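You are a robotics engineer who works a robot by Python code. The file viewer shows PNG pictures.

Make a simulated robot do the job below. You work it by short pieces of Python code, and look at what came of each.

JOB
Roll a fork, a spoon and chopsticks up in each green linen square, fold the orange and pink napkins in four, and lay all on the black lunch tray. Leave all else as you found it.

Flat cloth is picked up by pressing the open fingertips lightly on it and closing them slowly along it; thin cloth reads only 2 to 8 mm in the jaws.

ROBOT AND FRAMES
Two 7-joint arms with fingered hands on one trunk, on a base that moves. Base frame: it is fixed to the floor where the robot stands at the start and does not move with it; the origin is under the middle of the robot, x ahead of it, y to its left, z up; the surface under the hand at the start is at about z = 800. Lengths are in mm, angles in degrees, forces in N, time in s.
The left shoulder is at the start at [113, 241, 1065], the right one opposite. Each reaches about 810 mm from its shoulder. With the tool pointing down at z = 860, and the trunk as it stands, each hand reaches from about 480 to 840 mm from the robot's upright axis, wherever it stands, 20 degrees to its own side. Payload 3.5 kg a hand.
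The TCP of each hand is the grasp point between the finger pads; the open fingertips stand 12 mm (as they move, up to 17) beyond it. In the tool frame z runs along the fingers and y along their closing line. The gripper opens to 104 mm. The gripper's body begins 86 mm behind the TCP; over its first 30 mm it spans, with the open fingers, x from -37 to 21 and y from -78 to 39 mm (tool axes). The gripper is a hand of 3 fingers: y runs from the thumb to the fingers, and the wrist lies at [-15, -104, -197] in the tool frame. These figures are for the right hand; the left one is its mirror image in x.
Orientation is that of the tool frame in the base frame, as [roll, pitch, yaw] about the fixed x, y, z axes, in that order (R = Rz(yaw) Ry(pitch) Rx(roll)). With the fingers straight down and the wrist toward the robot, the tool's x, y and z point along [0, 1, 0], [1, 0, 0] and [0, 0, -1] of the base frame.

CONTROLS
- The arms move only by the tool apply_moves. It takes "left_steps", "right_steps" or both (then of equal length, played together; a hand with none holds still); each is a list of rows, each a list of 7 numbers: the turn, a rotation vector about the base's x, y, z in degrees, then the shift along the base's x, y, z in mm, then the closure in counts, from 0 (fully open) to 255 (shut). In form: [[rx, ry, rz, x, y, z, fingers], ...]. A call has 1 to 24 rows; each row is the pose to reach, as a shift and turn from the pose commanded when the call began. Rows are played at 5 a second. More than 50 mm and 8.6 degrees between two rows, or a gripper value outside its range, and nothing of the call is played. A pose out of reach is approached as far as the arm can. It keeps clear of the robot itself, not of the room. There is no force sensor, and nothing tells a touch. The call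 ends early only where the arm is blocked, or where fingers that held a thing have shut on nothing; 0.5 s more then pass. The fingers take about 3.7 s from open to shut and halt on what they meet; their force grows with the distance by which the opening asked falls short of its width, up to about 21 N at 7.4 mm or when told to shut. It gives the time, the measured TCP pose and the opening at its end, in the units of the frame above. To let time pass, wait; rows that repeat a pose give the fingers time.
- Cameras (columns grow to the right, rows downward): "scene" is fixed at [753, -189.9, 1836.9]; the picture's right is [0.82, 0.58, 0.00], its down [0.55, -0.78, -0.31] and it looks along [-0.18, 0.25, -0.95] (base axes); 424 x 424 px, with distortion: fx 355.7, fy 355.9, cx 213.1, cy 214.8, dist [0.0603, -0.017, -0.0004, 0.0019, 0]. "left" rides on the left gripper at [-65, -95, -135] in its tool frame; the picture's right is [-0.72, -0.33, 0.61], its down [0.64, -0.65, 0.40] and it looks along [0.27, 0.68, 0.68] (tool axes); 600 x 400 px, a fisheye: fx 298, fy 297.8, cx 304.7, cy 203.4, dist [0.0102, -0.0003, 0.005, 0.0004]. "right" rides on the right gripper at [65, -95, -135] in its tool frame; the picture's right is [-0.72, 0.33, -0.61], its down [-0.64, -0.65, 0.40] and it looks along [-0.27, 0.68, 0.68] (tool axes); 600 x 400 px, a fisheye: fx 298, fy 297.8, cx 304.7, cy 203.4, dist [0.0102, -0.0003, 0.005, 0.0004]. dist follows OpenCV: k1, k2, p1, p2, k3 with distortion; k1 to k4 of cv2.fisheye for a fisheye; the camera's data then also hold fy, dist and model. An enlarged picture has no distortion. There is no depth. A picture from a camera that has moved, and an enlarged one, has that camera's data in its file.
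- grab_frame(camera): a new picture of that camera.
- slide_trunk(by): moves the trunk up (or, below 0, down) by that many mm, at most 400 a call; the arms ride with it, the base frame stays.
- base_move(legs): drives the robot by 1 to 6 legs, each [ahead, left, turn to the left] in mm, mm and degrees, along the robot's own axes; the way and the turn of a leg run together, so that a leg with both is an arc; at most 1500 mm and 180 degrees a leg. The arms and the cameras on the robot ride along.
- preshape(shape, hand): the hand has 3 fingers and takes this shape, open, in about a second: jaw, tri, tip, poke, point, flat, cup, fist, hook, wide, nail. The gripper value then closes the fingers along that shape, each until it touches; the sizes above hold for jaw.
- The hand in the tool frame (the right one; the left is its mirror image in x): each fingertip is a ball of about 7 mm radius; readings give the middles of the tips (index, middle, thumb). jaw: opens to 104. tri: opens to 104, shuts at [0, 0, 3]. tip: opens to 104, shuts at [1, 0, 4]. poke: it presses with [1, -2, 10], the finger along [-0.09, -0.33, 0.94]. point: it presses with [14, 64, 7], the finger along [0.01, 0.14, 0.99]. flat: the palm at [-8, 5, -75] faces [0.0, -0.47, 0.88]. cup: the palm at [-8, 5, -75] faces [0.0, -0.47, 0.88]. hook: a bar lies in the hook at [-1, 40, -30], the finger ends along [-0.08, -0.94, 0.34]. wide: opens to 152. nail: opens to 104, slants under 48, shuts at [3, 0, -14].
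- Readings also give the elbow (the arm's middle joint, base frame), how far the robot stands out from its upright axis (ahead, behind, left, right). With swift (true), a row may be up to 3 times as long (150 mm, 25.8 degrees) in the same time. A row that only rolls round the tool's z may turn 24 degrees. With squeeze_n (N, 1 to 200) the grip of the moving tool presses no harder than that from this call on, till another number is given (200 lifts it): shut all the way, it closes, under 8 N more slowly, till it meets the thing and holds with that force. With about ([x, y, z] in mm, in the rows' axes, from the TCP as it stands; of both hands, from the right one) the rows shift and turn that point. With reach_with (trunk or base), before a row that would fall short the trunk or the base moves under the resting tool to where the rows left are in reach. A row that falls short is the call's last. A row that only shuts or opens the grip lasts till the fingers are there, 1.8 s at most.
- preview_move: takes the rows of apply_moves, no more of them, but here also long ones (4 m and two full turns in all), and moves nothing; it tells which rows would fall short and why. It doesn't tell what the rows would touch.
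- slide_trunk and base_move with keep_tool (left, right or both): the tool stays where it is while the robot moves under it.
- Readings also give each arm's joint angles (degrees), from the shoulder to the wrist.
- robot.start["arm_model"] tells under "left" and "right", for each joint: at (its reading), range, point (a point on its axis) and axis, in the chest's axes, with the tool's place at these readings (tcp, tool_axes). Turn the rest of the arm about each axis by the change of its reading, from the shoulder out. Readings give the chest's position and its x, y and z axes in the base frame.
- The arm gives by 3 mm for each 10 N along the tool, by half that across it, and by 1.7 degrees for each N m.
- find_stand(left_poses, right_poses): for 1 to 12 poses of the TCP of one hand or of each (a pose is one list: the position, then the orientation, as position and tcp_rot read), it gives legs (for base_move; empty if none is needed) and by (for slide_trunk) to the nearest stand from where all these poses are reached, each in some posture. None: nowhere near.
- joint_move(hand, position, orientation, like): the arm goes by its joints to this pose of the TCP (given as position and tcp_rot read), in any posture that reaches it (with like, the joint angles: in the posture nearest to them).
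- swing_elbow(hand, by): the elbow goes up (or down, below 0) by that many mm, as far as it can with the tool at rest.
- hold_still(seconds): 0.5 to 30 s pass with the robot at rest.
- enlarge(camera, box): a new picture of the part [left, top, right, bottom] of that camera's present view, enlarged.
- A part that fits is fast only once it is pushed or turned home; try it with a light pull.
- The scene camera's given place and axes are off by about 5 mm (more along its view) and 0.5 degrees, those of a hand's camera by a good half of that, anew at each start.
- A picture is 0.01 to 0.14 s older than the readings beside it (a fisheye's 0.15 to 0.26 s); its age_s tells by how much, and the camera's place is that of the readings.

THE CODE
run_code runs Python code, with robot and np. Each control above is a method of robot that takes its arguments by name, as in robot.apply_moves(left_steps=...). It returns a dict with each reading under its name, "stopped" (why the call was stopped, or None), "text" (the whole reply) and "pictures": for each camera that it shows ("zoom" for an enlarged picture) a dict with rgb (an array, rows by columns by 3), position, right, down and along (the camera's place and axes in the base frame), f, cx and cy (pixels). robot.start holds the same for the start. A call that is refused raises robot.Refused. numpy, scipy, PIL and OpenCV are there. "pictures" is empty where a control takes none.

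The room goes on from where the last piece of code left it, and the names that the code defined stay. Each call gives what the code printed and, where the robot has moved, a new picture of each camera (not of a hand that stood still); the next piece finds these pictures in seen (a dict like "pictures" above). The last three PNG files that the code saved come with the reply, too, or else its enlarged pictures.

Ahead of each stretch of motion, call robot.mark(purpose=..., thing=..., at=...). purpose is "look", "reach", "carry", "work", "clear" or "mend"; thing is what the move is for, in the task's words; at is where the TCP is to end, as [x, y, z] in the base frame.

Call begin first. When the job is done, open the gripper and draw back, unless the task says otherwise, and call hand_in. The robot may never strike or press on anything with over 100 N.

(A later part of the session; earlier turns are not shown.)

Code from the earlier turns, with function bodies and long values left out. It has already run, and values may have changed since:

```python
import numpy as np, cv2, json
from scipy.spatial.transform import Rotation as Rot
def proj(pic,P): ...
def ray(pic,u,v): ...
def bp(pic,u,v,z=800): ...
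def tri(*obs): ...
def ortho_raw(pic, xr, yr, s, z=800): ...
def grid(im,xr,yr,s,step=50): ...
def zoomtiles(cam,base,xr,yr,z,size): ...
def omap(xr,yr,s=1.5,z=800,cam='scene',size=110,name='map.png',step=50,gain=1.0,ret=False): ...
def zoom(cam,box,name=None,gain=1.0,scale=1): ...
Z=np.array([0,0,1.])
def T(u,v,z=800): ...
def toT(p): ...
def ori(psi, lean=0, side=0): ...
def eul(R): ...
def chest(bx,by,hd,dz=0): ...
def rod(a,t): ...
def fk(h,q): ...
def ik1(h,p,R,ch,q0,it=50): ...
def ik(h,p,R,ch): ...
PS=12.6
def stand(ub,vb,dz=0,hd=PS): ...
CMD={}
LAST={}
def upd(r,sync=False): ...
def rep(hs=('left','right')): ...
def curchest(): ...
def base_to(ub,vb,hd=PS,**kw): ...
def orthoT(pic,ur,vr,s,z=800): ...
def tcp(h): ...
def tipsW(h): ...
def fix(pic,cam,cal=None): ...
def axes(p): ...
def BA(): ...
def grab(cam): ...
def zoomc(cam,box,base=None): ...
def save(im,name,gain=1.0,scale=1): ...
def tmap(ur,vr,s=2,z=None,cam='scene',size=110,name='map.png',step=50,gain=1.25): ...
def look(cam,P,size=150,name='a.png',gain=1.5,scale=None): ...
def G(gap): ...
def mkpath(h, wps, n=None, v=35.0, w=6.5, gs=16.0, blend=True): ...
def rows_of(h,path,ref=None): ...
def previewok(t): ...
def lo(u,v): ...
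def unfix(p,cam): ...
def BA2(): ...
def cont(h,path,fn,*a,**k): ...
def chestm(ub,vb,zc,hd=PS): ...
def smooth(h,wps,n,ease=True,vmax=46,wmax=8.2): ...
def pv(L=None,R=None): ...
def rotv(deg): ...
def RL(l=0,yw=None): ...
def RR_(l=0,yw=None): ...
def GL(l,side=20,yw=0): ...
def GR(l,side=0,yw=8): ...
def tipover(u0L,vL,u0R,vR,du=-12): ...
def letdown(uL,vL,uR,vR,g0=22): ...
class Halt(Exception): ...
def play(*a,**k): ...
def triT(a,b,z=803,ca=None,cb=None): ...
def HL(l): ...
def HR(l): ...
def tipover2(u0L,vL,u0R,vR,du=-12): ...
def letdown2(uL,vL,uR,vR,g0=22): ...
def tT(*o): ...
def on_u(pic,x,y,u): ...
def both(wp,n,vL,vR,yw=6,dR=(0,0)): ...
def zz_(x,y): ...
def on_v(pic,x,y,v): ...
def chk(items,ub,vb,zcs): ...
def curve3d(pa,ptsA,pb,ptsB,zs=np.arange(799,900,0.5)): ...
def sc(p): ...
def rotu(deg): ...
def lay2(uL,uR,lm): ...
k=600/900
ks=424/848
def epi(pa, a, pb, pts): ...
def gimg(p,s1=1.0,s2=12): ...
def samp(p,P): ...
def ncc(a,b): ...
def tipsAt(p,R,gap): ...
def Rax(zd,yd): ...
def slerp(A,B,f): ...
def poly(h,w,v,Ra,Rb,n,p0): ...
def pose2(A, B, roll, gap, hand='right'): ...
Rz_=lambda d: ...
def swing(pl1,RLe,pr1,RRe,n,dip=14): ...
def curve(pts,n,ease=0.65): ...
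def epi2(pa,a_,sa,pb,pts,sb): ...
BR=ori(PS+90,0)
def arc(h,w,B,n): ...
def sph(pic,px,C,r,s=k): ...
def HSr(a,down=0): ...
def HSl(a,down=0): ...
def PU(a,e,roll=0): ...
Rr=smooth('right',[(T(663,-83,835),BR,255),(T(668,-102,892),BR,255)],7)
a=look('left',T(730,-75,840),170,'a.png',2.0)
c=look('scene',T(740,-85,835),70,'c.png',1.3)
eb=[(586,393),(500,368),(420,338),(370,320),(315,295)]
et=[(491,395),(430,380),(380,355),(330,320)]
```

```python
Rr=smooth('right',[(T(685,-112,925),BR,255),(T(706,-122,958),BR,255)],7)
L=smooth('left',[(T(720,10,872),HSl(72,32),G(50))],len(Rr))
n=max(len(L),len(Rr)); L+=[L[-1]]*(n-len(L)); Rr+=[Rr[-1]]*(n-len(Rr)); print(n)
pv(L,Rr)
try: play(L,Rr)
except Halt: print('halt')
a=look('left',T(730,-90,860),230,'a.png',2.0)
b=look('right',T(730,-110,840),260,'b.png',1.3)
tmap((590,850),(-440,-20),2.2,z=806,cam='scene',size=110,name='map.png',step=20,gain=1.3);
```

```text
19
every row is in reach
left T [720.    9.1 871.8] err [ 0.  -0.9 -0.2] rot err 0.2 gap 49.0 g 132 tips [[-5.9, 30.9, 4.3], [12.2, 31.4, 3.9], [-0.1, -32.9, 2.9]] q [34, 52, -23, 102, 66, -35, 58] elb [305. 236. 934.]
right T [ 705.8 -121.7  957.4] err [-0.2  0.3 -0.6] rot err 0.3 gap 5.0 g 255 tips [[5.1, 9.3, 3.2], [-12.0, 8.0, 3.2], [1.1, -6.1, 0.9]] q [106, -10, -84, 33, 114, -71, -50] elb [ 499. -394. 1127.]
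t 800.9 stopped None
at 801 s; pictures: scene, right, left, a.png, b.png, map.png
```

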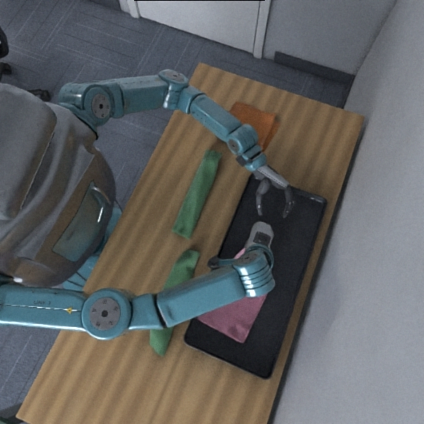

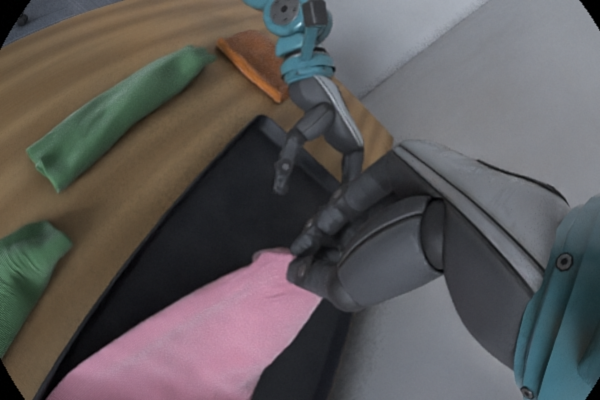

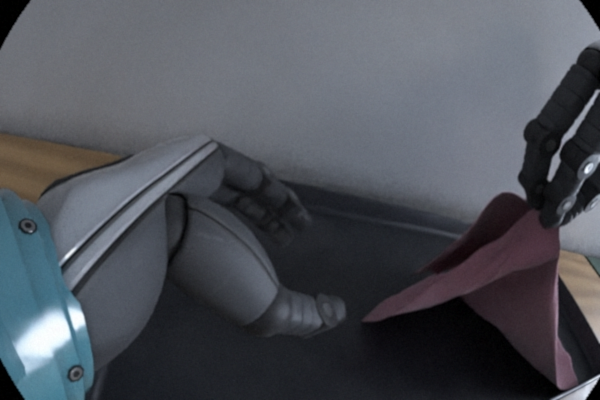

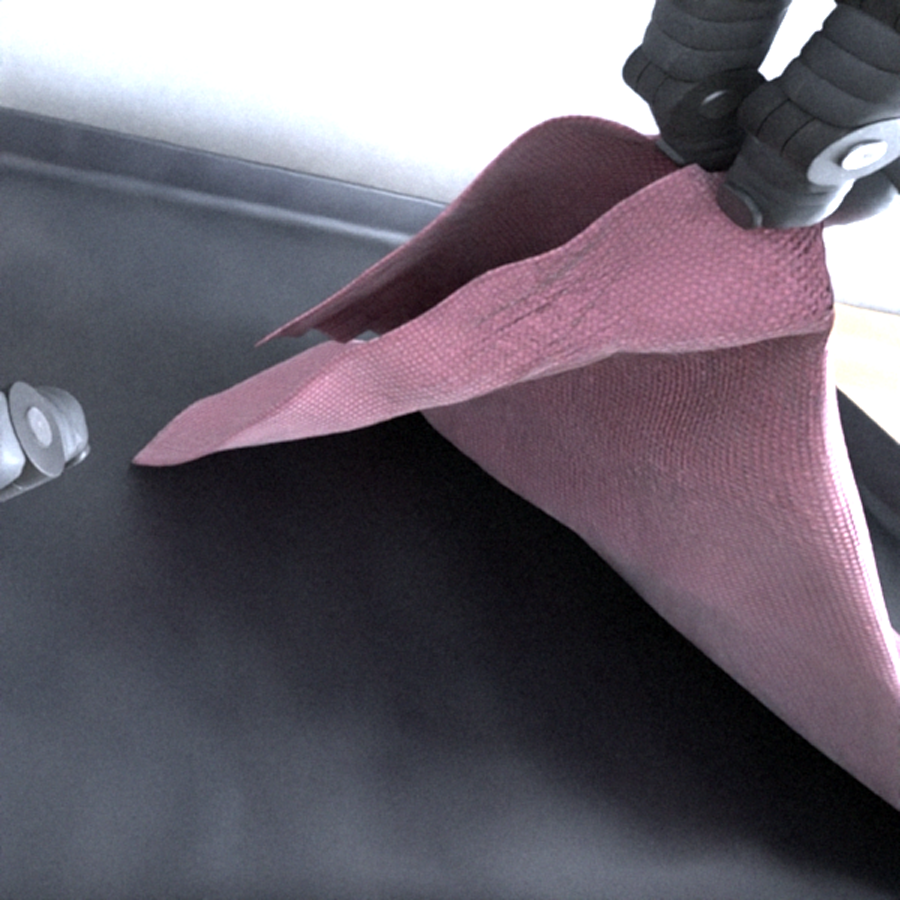

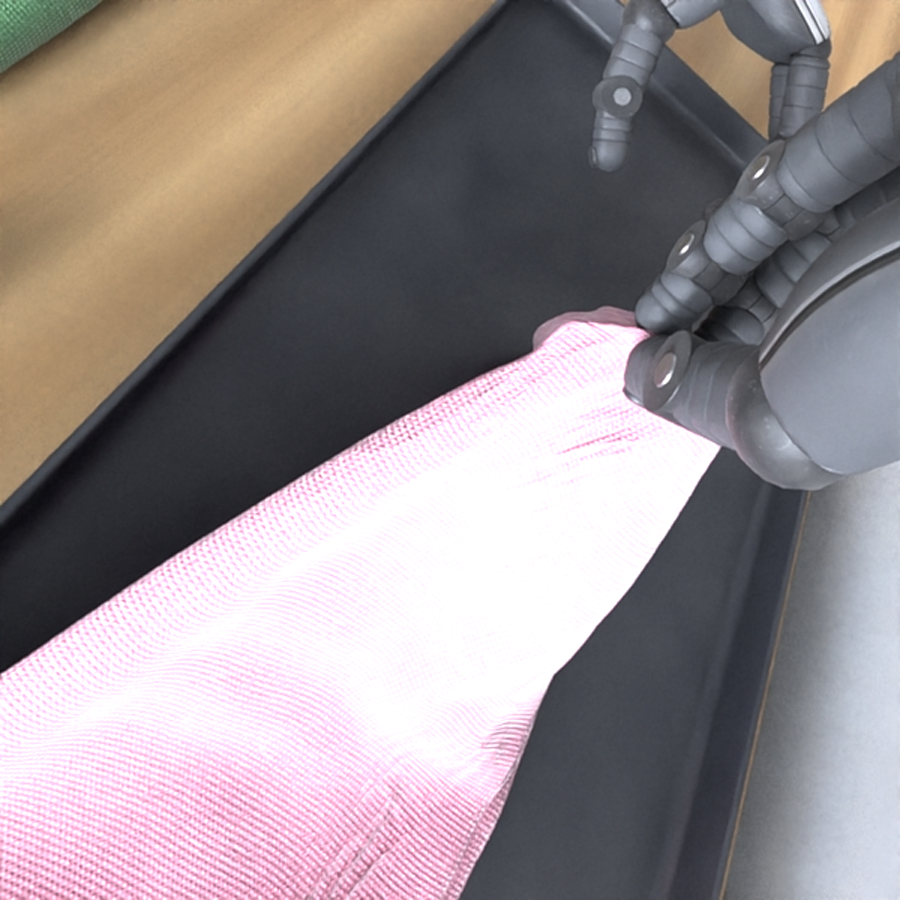

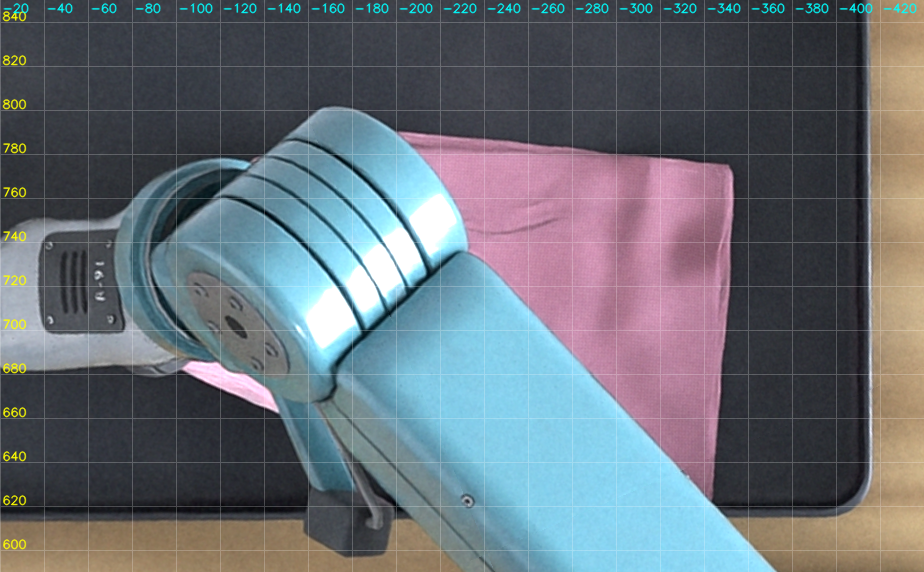

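```python
Cp=T(706,-121,954)
for z in (804,810,820): P=bp(a,133*k,463*k,z); print('bot',np.round(toT(P)),round(float(np.linalg.norm(P-Cp))))
for r_ in (125,135,145): print('top',r_,sph(a,(257,345),Cp,r_))
for p in [(420,412),(500,480),(575,530),(720,660),(895,805)]: print('liftoff',np.round(toT(bp(a,p[0]*k,p[1]*k,805))))
print('cam',np.round(toT(a['position'])))
a_old=a
```

```text
bot [723. -58. 804.] 163
bot [719. -55. 810.] 159
bot [713. -49. 820.] 152
top 125 [[663.0, -5.0, 932.0], [747.0, -90.0, 840.0]]
top 135 [[655.0, 3.0, 942.0], [756.0, -99.0, 830.0]]
top 145 [[647.0, 11.0, 951.0], [763.0, -107.0, 822.0]]
liftoff [ 759. -186.  805.]
liftoff [ 735. -206.  805.]
liftoff [ 719. -227.  805.]
liftoff [ 682. -254.  805.]
liftoff [ 647. -284.  805.]
cam [604.  55. 998.]
at 801 s; pictures: none, as the robot has not moved
```

```python
RLs=slerp(HSl(72,32),ori(PS-90,-22),0.55)
L=smooth('left',[(T(712,5,852),RLs,G(44))],8)
print(np.round([toT(RLs[:,i]) for i in range(3)],2), 'cam',np.round(toT(L[-1][0]+RLs@[-65,-95,-135])))
try: play(L,None)
except Halt: print('halt')
a=look('left',T(715,-85,860),230,'a.png',2.2)
```

```text
[[ 0.7   0.53 -0.48]
 [ 0.72 -0.54  0.44]
 [-0.02 -0.65 -0.76]] cam [602. 110. 943.]
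left T [712.1   4.6 851.5] err [ 0.1 -0.4 -0.5] rot err 0.2 gap 45.0 g 147 tips [[-6.2, 29.0, 3.9], [10.8, 29.0, 4.5], [0.3, -29.5, 1.9]] q [49, 40, -22, 69, 109, -66, -41] elb [373. 190. 932.]
t 803.4 stopped None
at 803 s; pictures: scene, left, a.png
```

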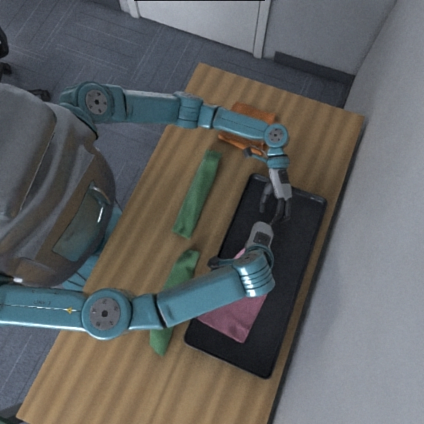

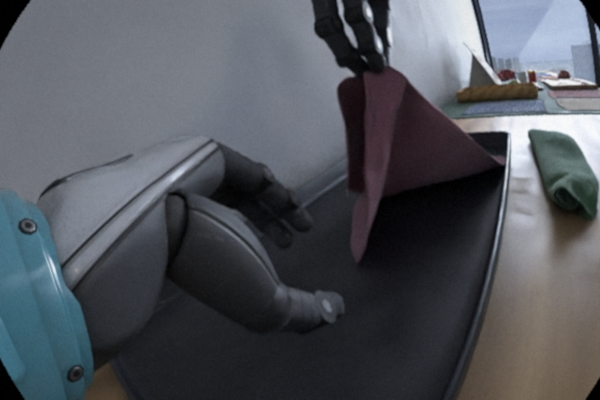

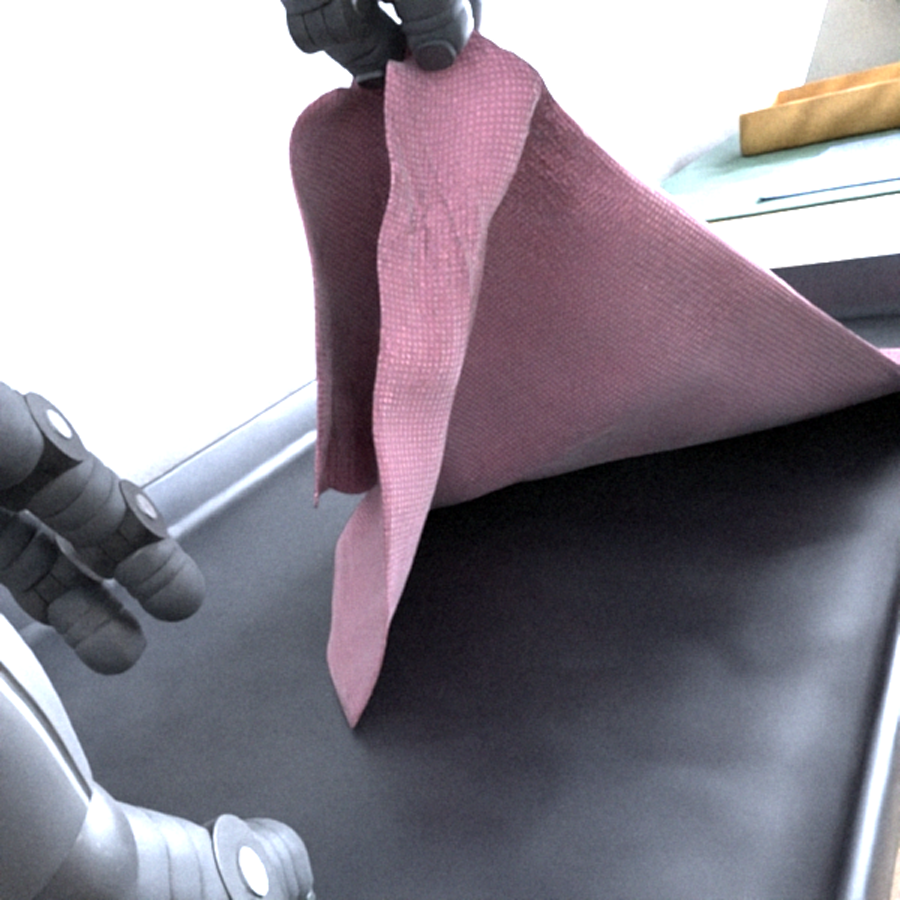

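```python
print('bot',tT((a_old,133*k,463*k),(a,353*k,728*k)),'top',tT((a_old,257*k,345*k),(a,316*k,507*k)))
eo=[(133,463),(170,466),(230,452),(300,440),(420,412),(520,380),(620,352),(720,345),(830,330)]
for p in [(372,695),(388,640),(410,570),(435,490),(460,375),(485,240),(540,88)]: print('edge',p,epi(a,p,a_old,eo))
eh=[(133,463),(165,430),(200,402),(260,375),(330,343)]
for p in [(340,700),(327,655),(333,590),(337,545)]: print('hem',p,epi(a,p,a_old,eh))
et=[(257,345),(330,298),(410,243),(470,185),(520,135),(570,116)]
for p in [(318,430),(316,320),(305,230),(290,150)]: print('top edge',p,epi(a,p,a_old,et))
```

```text
bot (array([727.2, -61.9, 797.8]), [0.2, 0.2]) top (array([734.8, -78. , 853.1]), [0.2, 0.2])
edge (372, 695) (array([722.3, -66.1, 806.1]), 0.0, array([159.20833333, 465.125     ]))
edge (388, 640) (array([714.7, -66.8, 822.9]), 0.0, array([192.5 , 460.75]))
edge (410, 570) (array([719.8, -91.9, 828.9]), 0.0, array([273.75, 444.5 ]))
edge (435, 490) (array([ 731. , -133.6,  833.6]), 0.0, array([385.        , 420.16666667]))
edge (460, 375) (array([ 780.3, -264.8,  829.5]), 0.0, array([595., 359.]))
edge (485, 240) (array([ 713. , -153.5,  900.5]), 0.0, array([649.16666667, 349.95833333]))
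edge (540, 88) (array([ 687.9, -136.4,  935.7]), 0.7, array([825.41666667, 330.625     ]))
hem (340, 700) (array([739.9, -75.9, 795.1]), 0.0, array([159.66666667, 435.5       ]))
hem (327, 655) (array([755.4, -95.4, 795.8]), 0.0, array([200., 402.]))
hem (333, 590) (array([ 757.9, -109.4,  810.4]), 0.0, array([252.5  , 378.375]))
hem (337, 545) (array([ 760.5, -120.6,  820.2]), 0.0, array([292.08333333, 360.33333333]))
top edge (318, 430) (array([725.7, -73.3, 875.5]), 0.0, array([296.54166667, 319.54166667]))
top edge (316, 320) (array([723.5, -79. , 900.4]), 0.0, array([376.66666667, 265.91666667]))
top edge (305, 230) (array([724.2, -83.5, 920.2]), 0.0, array([445.        , 209.16666667]))
top edge (290, 150) (array([725.4, -86.1, 937.7]), 0.0, array([505.41666667, 149.58333333]))
at 803 s; pictures: none, as the robot has not moved
```

```python
Rr=smooth('right',[(T(704,-150,980),BR,255)],7)
RLs=Rot.from_rotvec(np.radians(0)*Z).as_matrix()@Rax([0.55,-0.70,-0.45],[0.78,0.45,0.3])
L=smooth('left',[(T(680,-28,866),RLs,G(40))],len(Rr))
n=max(len(L),len(Rr)); L+=[L[-1]]*(n-len(L)); Rr+=[Rr[-1]]*(n-len(Rr)); print(n)
print('cam',np.round(toT(L[-1][0]+RLs@[-65,-95,-135])),'wrist',np.round(toT(L[-1][0]+RLs@[15,-104,-197])),'thumb base',np.round(toT(L[-1][0]+RLs@[10,-70,-50])))
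pv(L,Rr)
try: play(L,Rr)
except Halt: print('halt')
a_old=a
a=look('left',T(715,-110,865),230,'a.png',2.2)
b=look('right',T(720,-110,840),200,'b.png',1.3)
```

```text
10
cam [526. -12. 952.] wrist [485.  71. 910.] thumb base [594. -20. 859.]
every row is in reach
STOP t: 805.9
left_position: [670.7, 123.0, 866.5]
left_tcp_rot: [145.4, 56.0, 99.3]
left_finger_gap: 40.7
left_shape: jaw
left_fingertips: [[-5.9, 27.7, 4.4], [11.5, 28.8, 4.1], [0.0, -28.0, 3.3]]
left_joint angles: [10.1, 24.6, -2.2, 117.6, 35.2, -32.3, 49.2]
left_elbow: [192.0, 178.0, 832.0]
right_position: [719.5, 7.1, 979.4]
right_tcp_rot: [180.0, 0.1, -167.1]
right_finger_gap: 5.0
right_shape: jaw
right_fingertips: [[5.1, 9.3, 3.2], [-12.0, 8.0, 3.2], [1.1, -6.1, 0.9]]
right_joint angles: [107.3, -3.0, -82.4, 42.5, 114.2, -72.2, -47.1]
right_elbow: [588.0, -309.0, 1136.0]
left joints allow a turn about the tool's z of: [310.0, -90.0]
right joints allow a turn about the tool's z of: [130.0, -10.0]
trunk travel left (down, up): [-206.0, 548.0]
robot x, y, heading: [157.5, -204.5, 12.5]
stands out: [660.0, 240.0, 430.0, 300.0]
chest position: [234.5, -187.2, 1111.8]
chest axes: [[0.9534, 0
left T [681.4 -26.3 866.5] err [1.4 1.7 0.5] rot err 2.3 gap 40.7 g 157 tips [[-5.9, 27.7, 4.4], [11.5, 28.8, 4.1], [0.0, -28.0, 3.3]] q [10, 25, -2, 118, 35, -32, 49] elb [226. 132. 832.]
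right T [ 703.7 -150.   979.4] err [-0.3 -0.  -0.6] rot err 0.3 gap 5.0 g 255 tips [[5.1, 9.3, 3.2], [-12.0, 8.0, 3.2], [1.1, -6.1, 0.9]] q [107, -3, -82, 42, 114, -72, -47] elb [ 506. -430. 1136.]
t 805.9 stopped stopped in row 10 (left hand): the arm was blocked; the commanded pose is now the measured one
halt
at 806 s; pictures: scene, right, left, a.png, b.png
```

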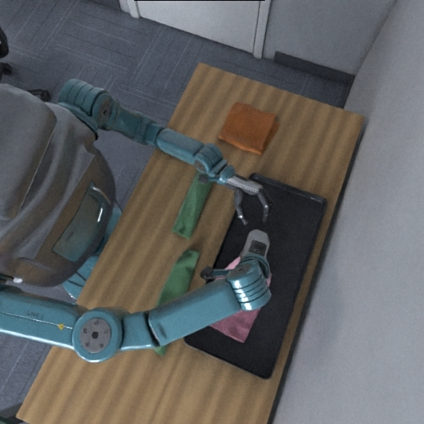

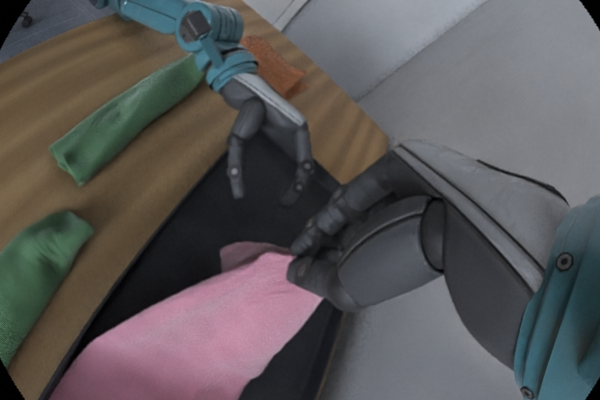

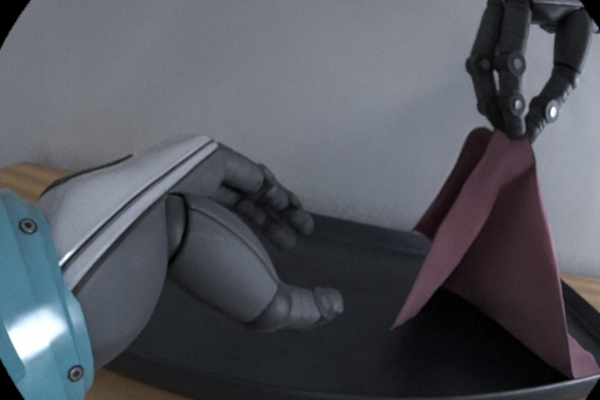

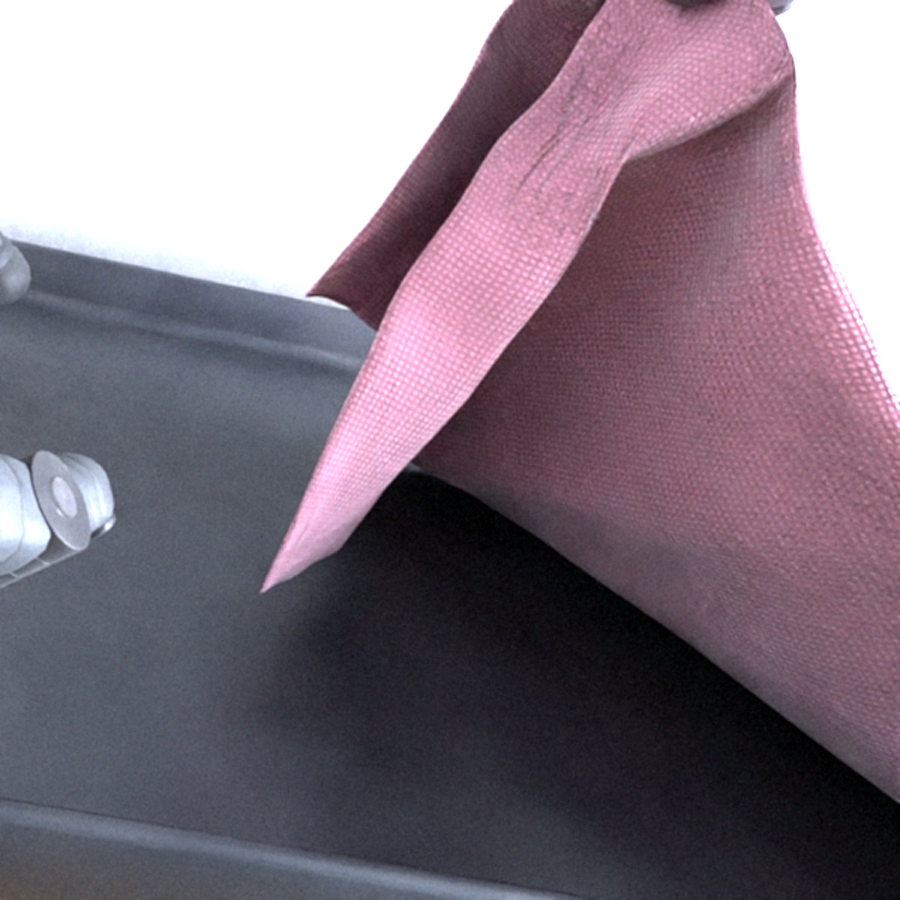

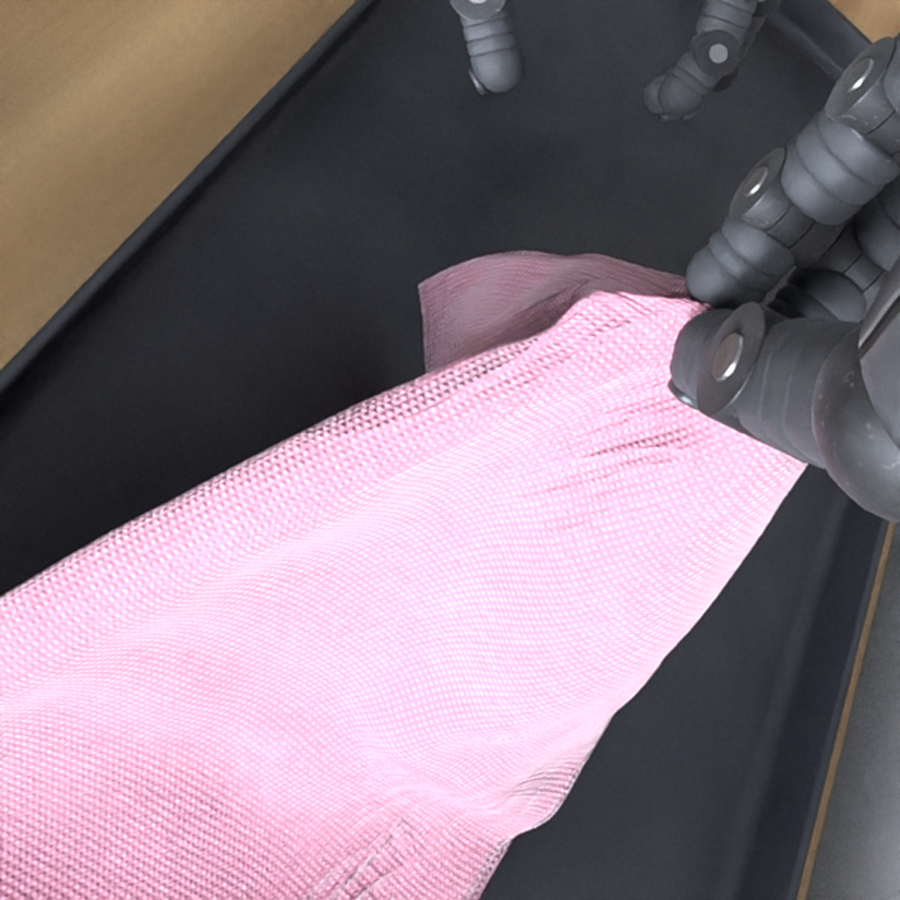

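```python
upd(dict(LAST),True); CMD['left'][2]=G(40); CMD['right'][2]=255
robot.mark(purpose='mend',thing='pink napkin',at=[float(x) for x in CMD['left'][0]])
r=upd(robot.swing_elbow(hand='left',by=130),True); print(r['stopped']); rep()
a=look('left',T(705,-110,865),230,'a.png',2.2)
b=look('right',T(720,-110,840),200,'b.png',1.3)
tmap((400,890),(-440,400),1.3,z=806,cam='scene',size=150,name='map.png',step=50,gain=1.3);
```

```text
None
left T [681.9 -26.4 866. ] err [0. 0. 0.] rot err 0.0 gap 40.7 g 157 tips [[-5.9, 27.7, 4.4], [11.5, 28.8, 4.1], [0.0, -28.0, 3.3]] q [31, 61, -46, 118, -26, -27, 141] elb [281. 260. 957.]
right T [ 704.  -149.6  979.6] err [0. 0. 0.] rot err 0.0 gap 5.0 g 255 tips [[5.1, 9.3, 3.2], [-12.0, 8.0, 3.2], [1.1, -6.1, 0.9]] q [107, -3, -82, 42, 114, -72, -47] elb [ 506. -431. 1137.]
t 807.7 stopped None
at 808 s; pictures: scene, a.png, b.png, map.png
```

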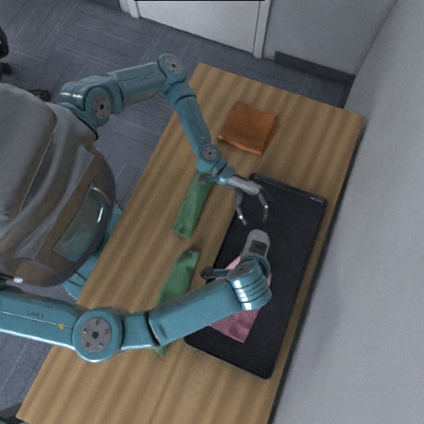

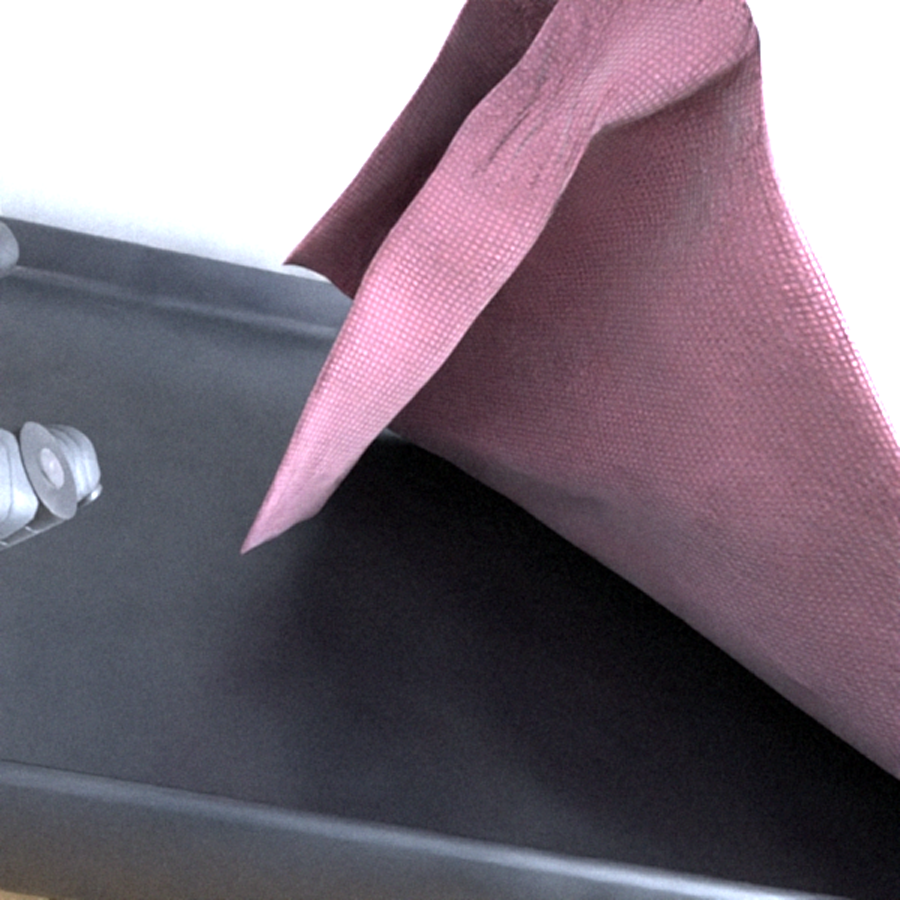

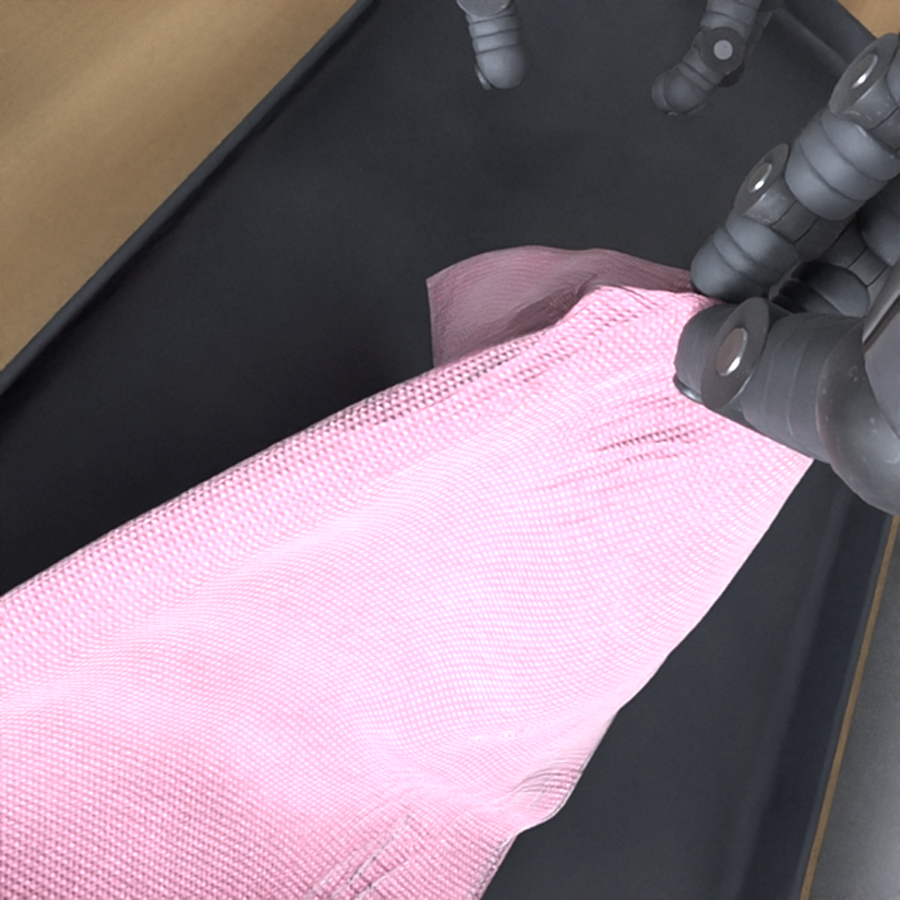

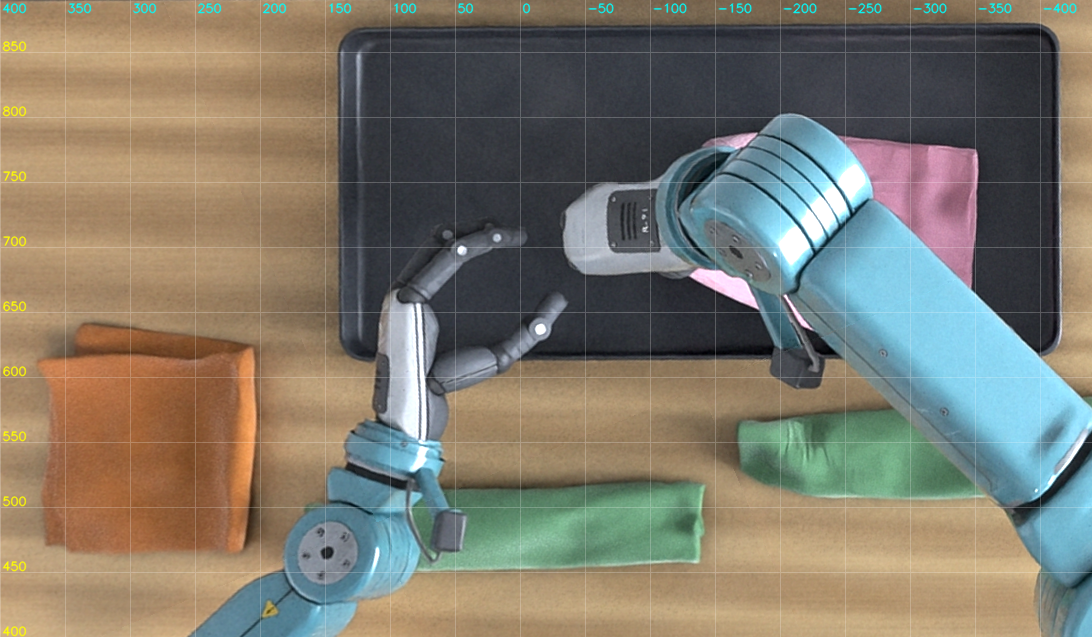

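```python
print('bot',tT((a,242*k,553*k),(b,428*k,278*k)))
eb=[(428,278),(460,260),(490,250),(520,246),(560,249),(600,250),(650,264),(690,272)]
for p in [(268,497),(295,430),(330,355),(365,275)]: print('silh',p,epi(a,p,b,eb))
eh=[(428,278),(431,320),(434,365)]
for p in [(280,532),(318,514),(350,470),(400,410)]: print('lower',p,epi(a,p,b,eh),epi(a,p,b,eb))
```

```text
bot (array([685. , -93.4, 823.6]), [2.3, 2.3])
silh (268, 497) (array([685.3, -96.8, 838.4]), 0.1, array([436. , 273.5]))
silh (295, 430) (array([686.6, -97.6, 857.1]), 0.1, array([467.5, 257.5]))
silh (330, 355) (array([ 689.4, -100.3,  876.6]), 0.0, array([505., 248.]))
silh (365, 275) (array([ 695. , -104.1,  895.5]), 0.0, array([551.66666667, 248.375     ]))
lower (280, 532) (array([ 700.8, -110.2,  819.2]), 1.8, array([433.625, 359.375])) (array([683.1, -98.9, 833.5]), 2.5, array([428., 278.]))
lower (318, 514) (array([ 698. , -115.6,  829.7]), 2.4, array([433.625, 359.375])) (array([ 681.1, -104.1,  842.5]), 3.1, array([428., 278.]))
lower (350, 470) (array([ 696.6, -120.2,  843.3]), 0.2, array([433.625, 359.375])) (array([ 680.5, -108.8,  854.2]), 1.1, array([428., 278.]))
lower (400, 410) (array([ 679.4, -115.6,  870.6]), 1.2, array([428., 278.])) (array([ 679.5, -114.4,  871.4]), 0.0, array([437.33333333, 272.75      ]))
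at 808 s; pictures: none, as the robot has not moved
```

```python
rep()
```

```text
left T [681.9 -26.4 866. ] err [0. 0. 0.] rot err 0.0 gap 40.7 g 157 tips [[-5.9, 27.7, 4.4], [11.5, 28.8, 4.1], [0.0, -28.0, 3.3]] q [31, 61, -46, 118, -26, -27, 141] elb [281. 260. 957.]
right T [ 704.  -149.6  979.6] err [0. 0. 0.] rot err 0.0 gap 5.0 g 255 tips [[5.1, 9.3, 3.2], [-12.0, 8.0, 3.2], [1.1, -6.1, 0.9]] q [107, -3, -82, 42, 114, -72, -47] elb [ 506. -431. 1137.]
t 807.7 stopped None
at 808 s; pictures: none, as the robot has not moved
```

```python
pl=look('left',T(692,-110,850),size=220,name='a.png')
pr=look('right',T(692,-130,860),size=260,name='b.png')
ps=look('scene',T(700,-170,860),size=150,name='c.png')
```

```text
at 808 s; pictures: a.png, b.png, c.png
```

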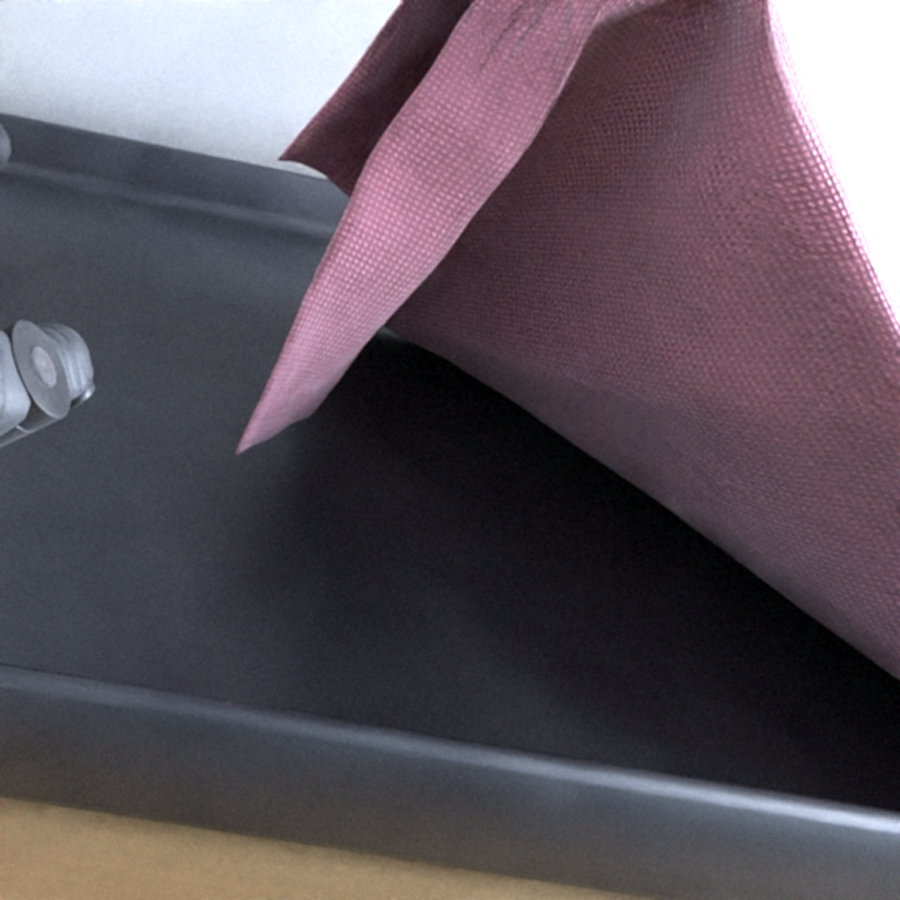

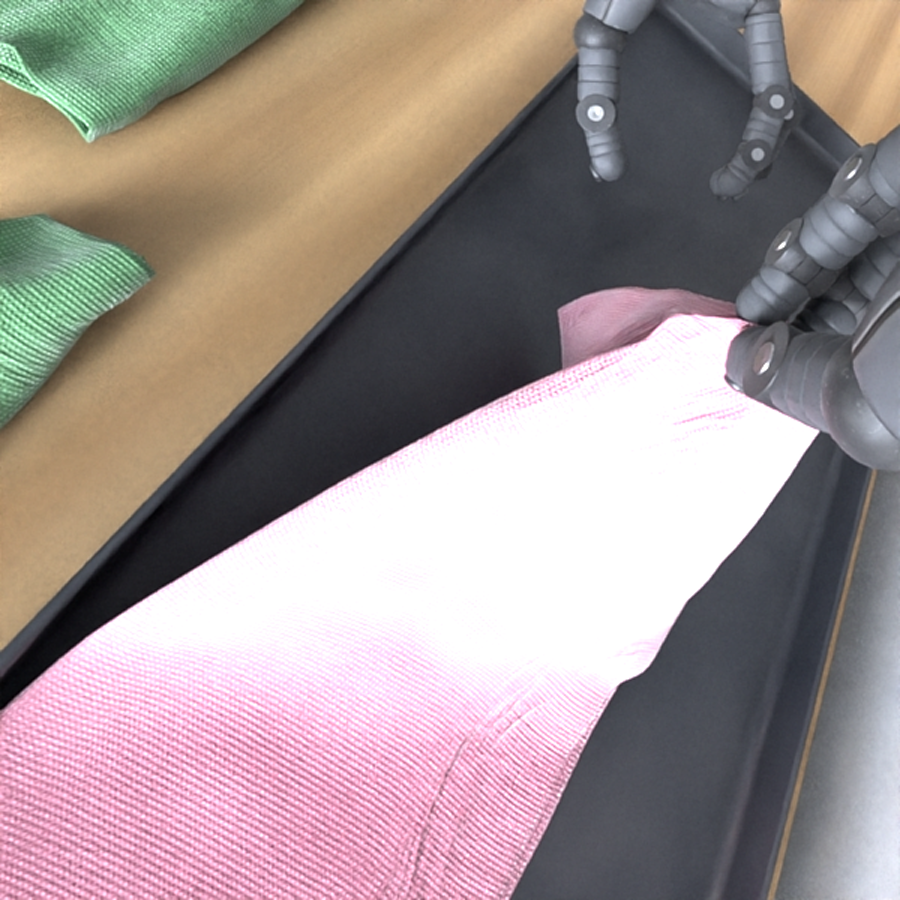

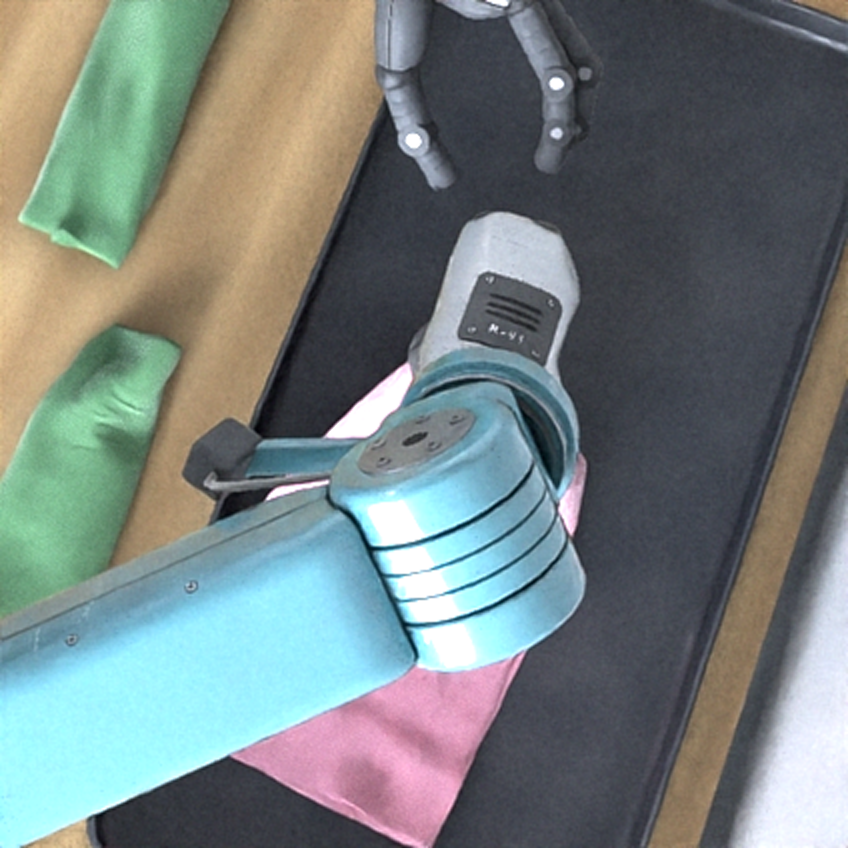

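```python
bl=grab('left'); save(bl['rgb'],'a.png',1.3,2)
br=grab('right'); save(br['rgb'],'b.png',1.0,2)
print(np.round(toT(bl['position'])), np.round(toT(br['position'])))
for P in [(685,-93,824),(680,-110,855),(679,-115,871),(686,-97,857),(695,-104,895),(701,-110,820),(725,-105,875),(704,-150,980)]:
    print(P, np.round(proj(bl,T(*P))*2), np.round(proj(br,T(*P))*2))
print(np.round([toT(CMD['left'][1][:,i]*100)for i in range(3)]))
```

```text
[527.  -8. 951.] [ 635. -247. 1115.]
(685, -93, 824) [777. 649.] [438. 499.]
(680, -110, 855) [858. 593.] [438. 500.]
(679, -115, 871) [890. 557.] [445. 497.]
(686, -97, 857) [821. 574.] [461. 487.]
(695, -104, 895) [871. 465.] [505. 485.]
(701, -110, 820) [805. 634.] [444. 542.]
(725, -105, 875) [826. 481.] [532. 536.]
(704, -150, 980) [1039.  253.] [601. 526.]
[[  3.  56. -83.]
 [ 85.  42.  32.]
 [ 53. -71. -46.]]
at 808 s; pictures: a.png, b.png
```

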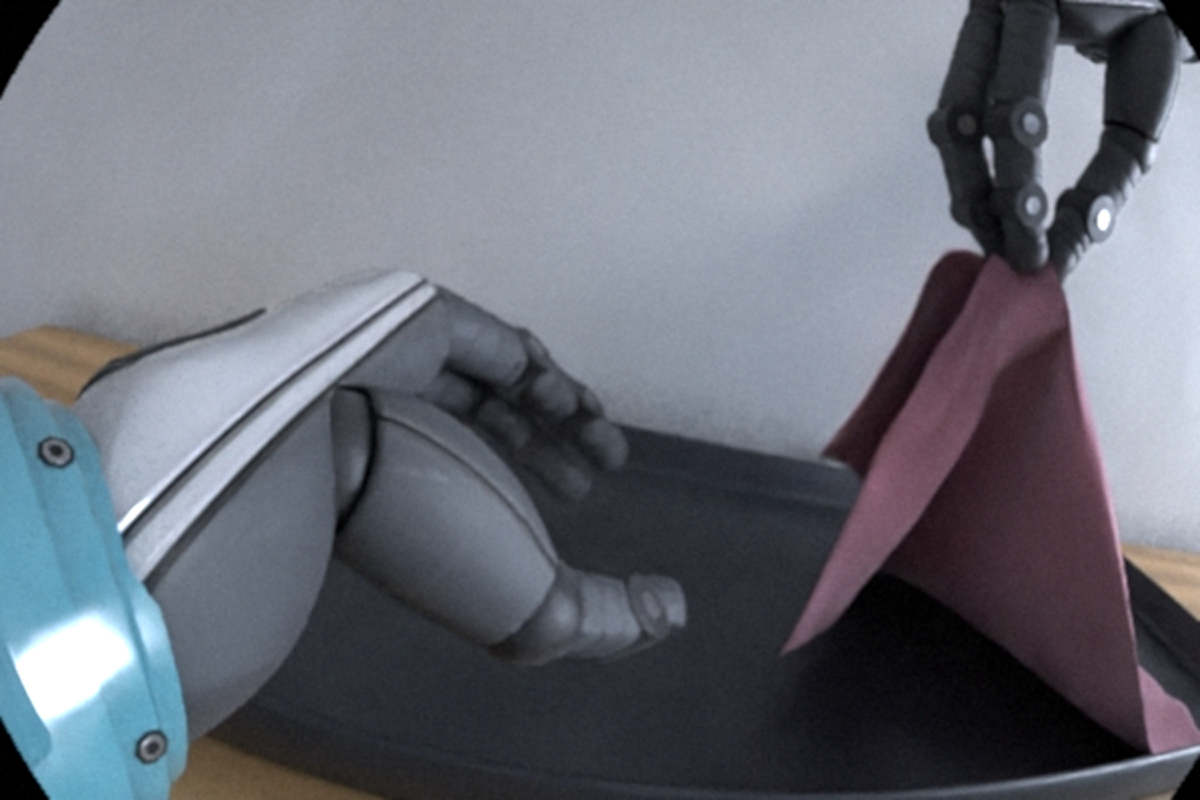

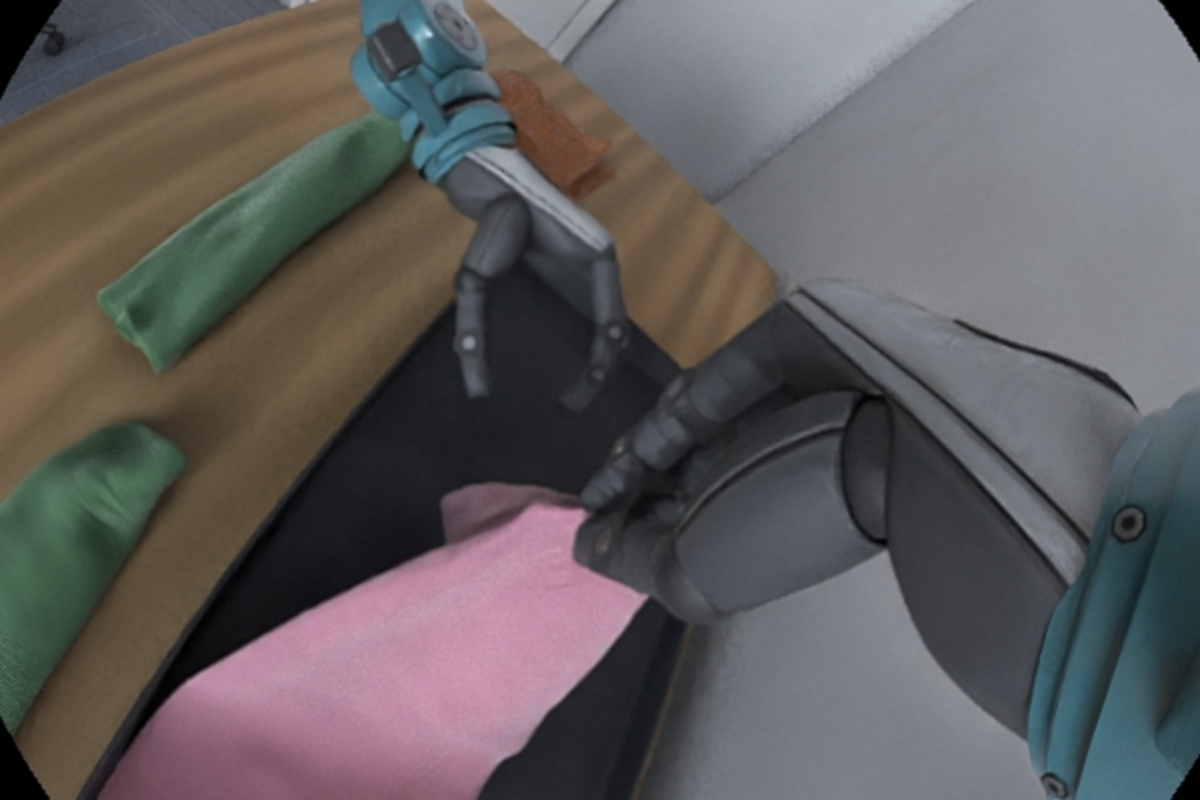

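```python
z1=look('left',T(704,-140,962),size=100,name='a.png',gain=1.4,scale=1.5)
z2=look('right',T(704,-140,965),size=110,name='b.png',gain=1.0,scale=1.5)
z3=look('left',T(715,-110,900),size=150,name='c.png',gain=1.8,scale=1.5)
c=np.array([826,457])/2
for d in range(200,330,15):
    pass
for r in (120,130,140,150,160):
    print(r, sph(bl,(826,457),T(704,-150,976),r,s=0.5))
```

```text
120 [[650.0, -66.0, 910.0], [757.0, -116.0, 874.0]]
130 [[634.0, -59.0, 915.0], [772.0, -123.0, 869.0]]
140 [[621.0, -53.0, 919.0], [786.0, -130.0, 864.0]]
150 [[609.0, -47.0, 923.0], [798.0, -136.0, 860.0]]
160 [[597.0, -41.0, 927.0], [810.0, -141.0, 856.0]]
at 808 s; pictures: a.png, b.png, c.png
```

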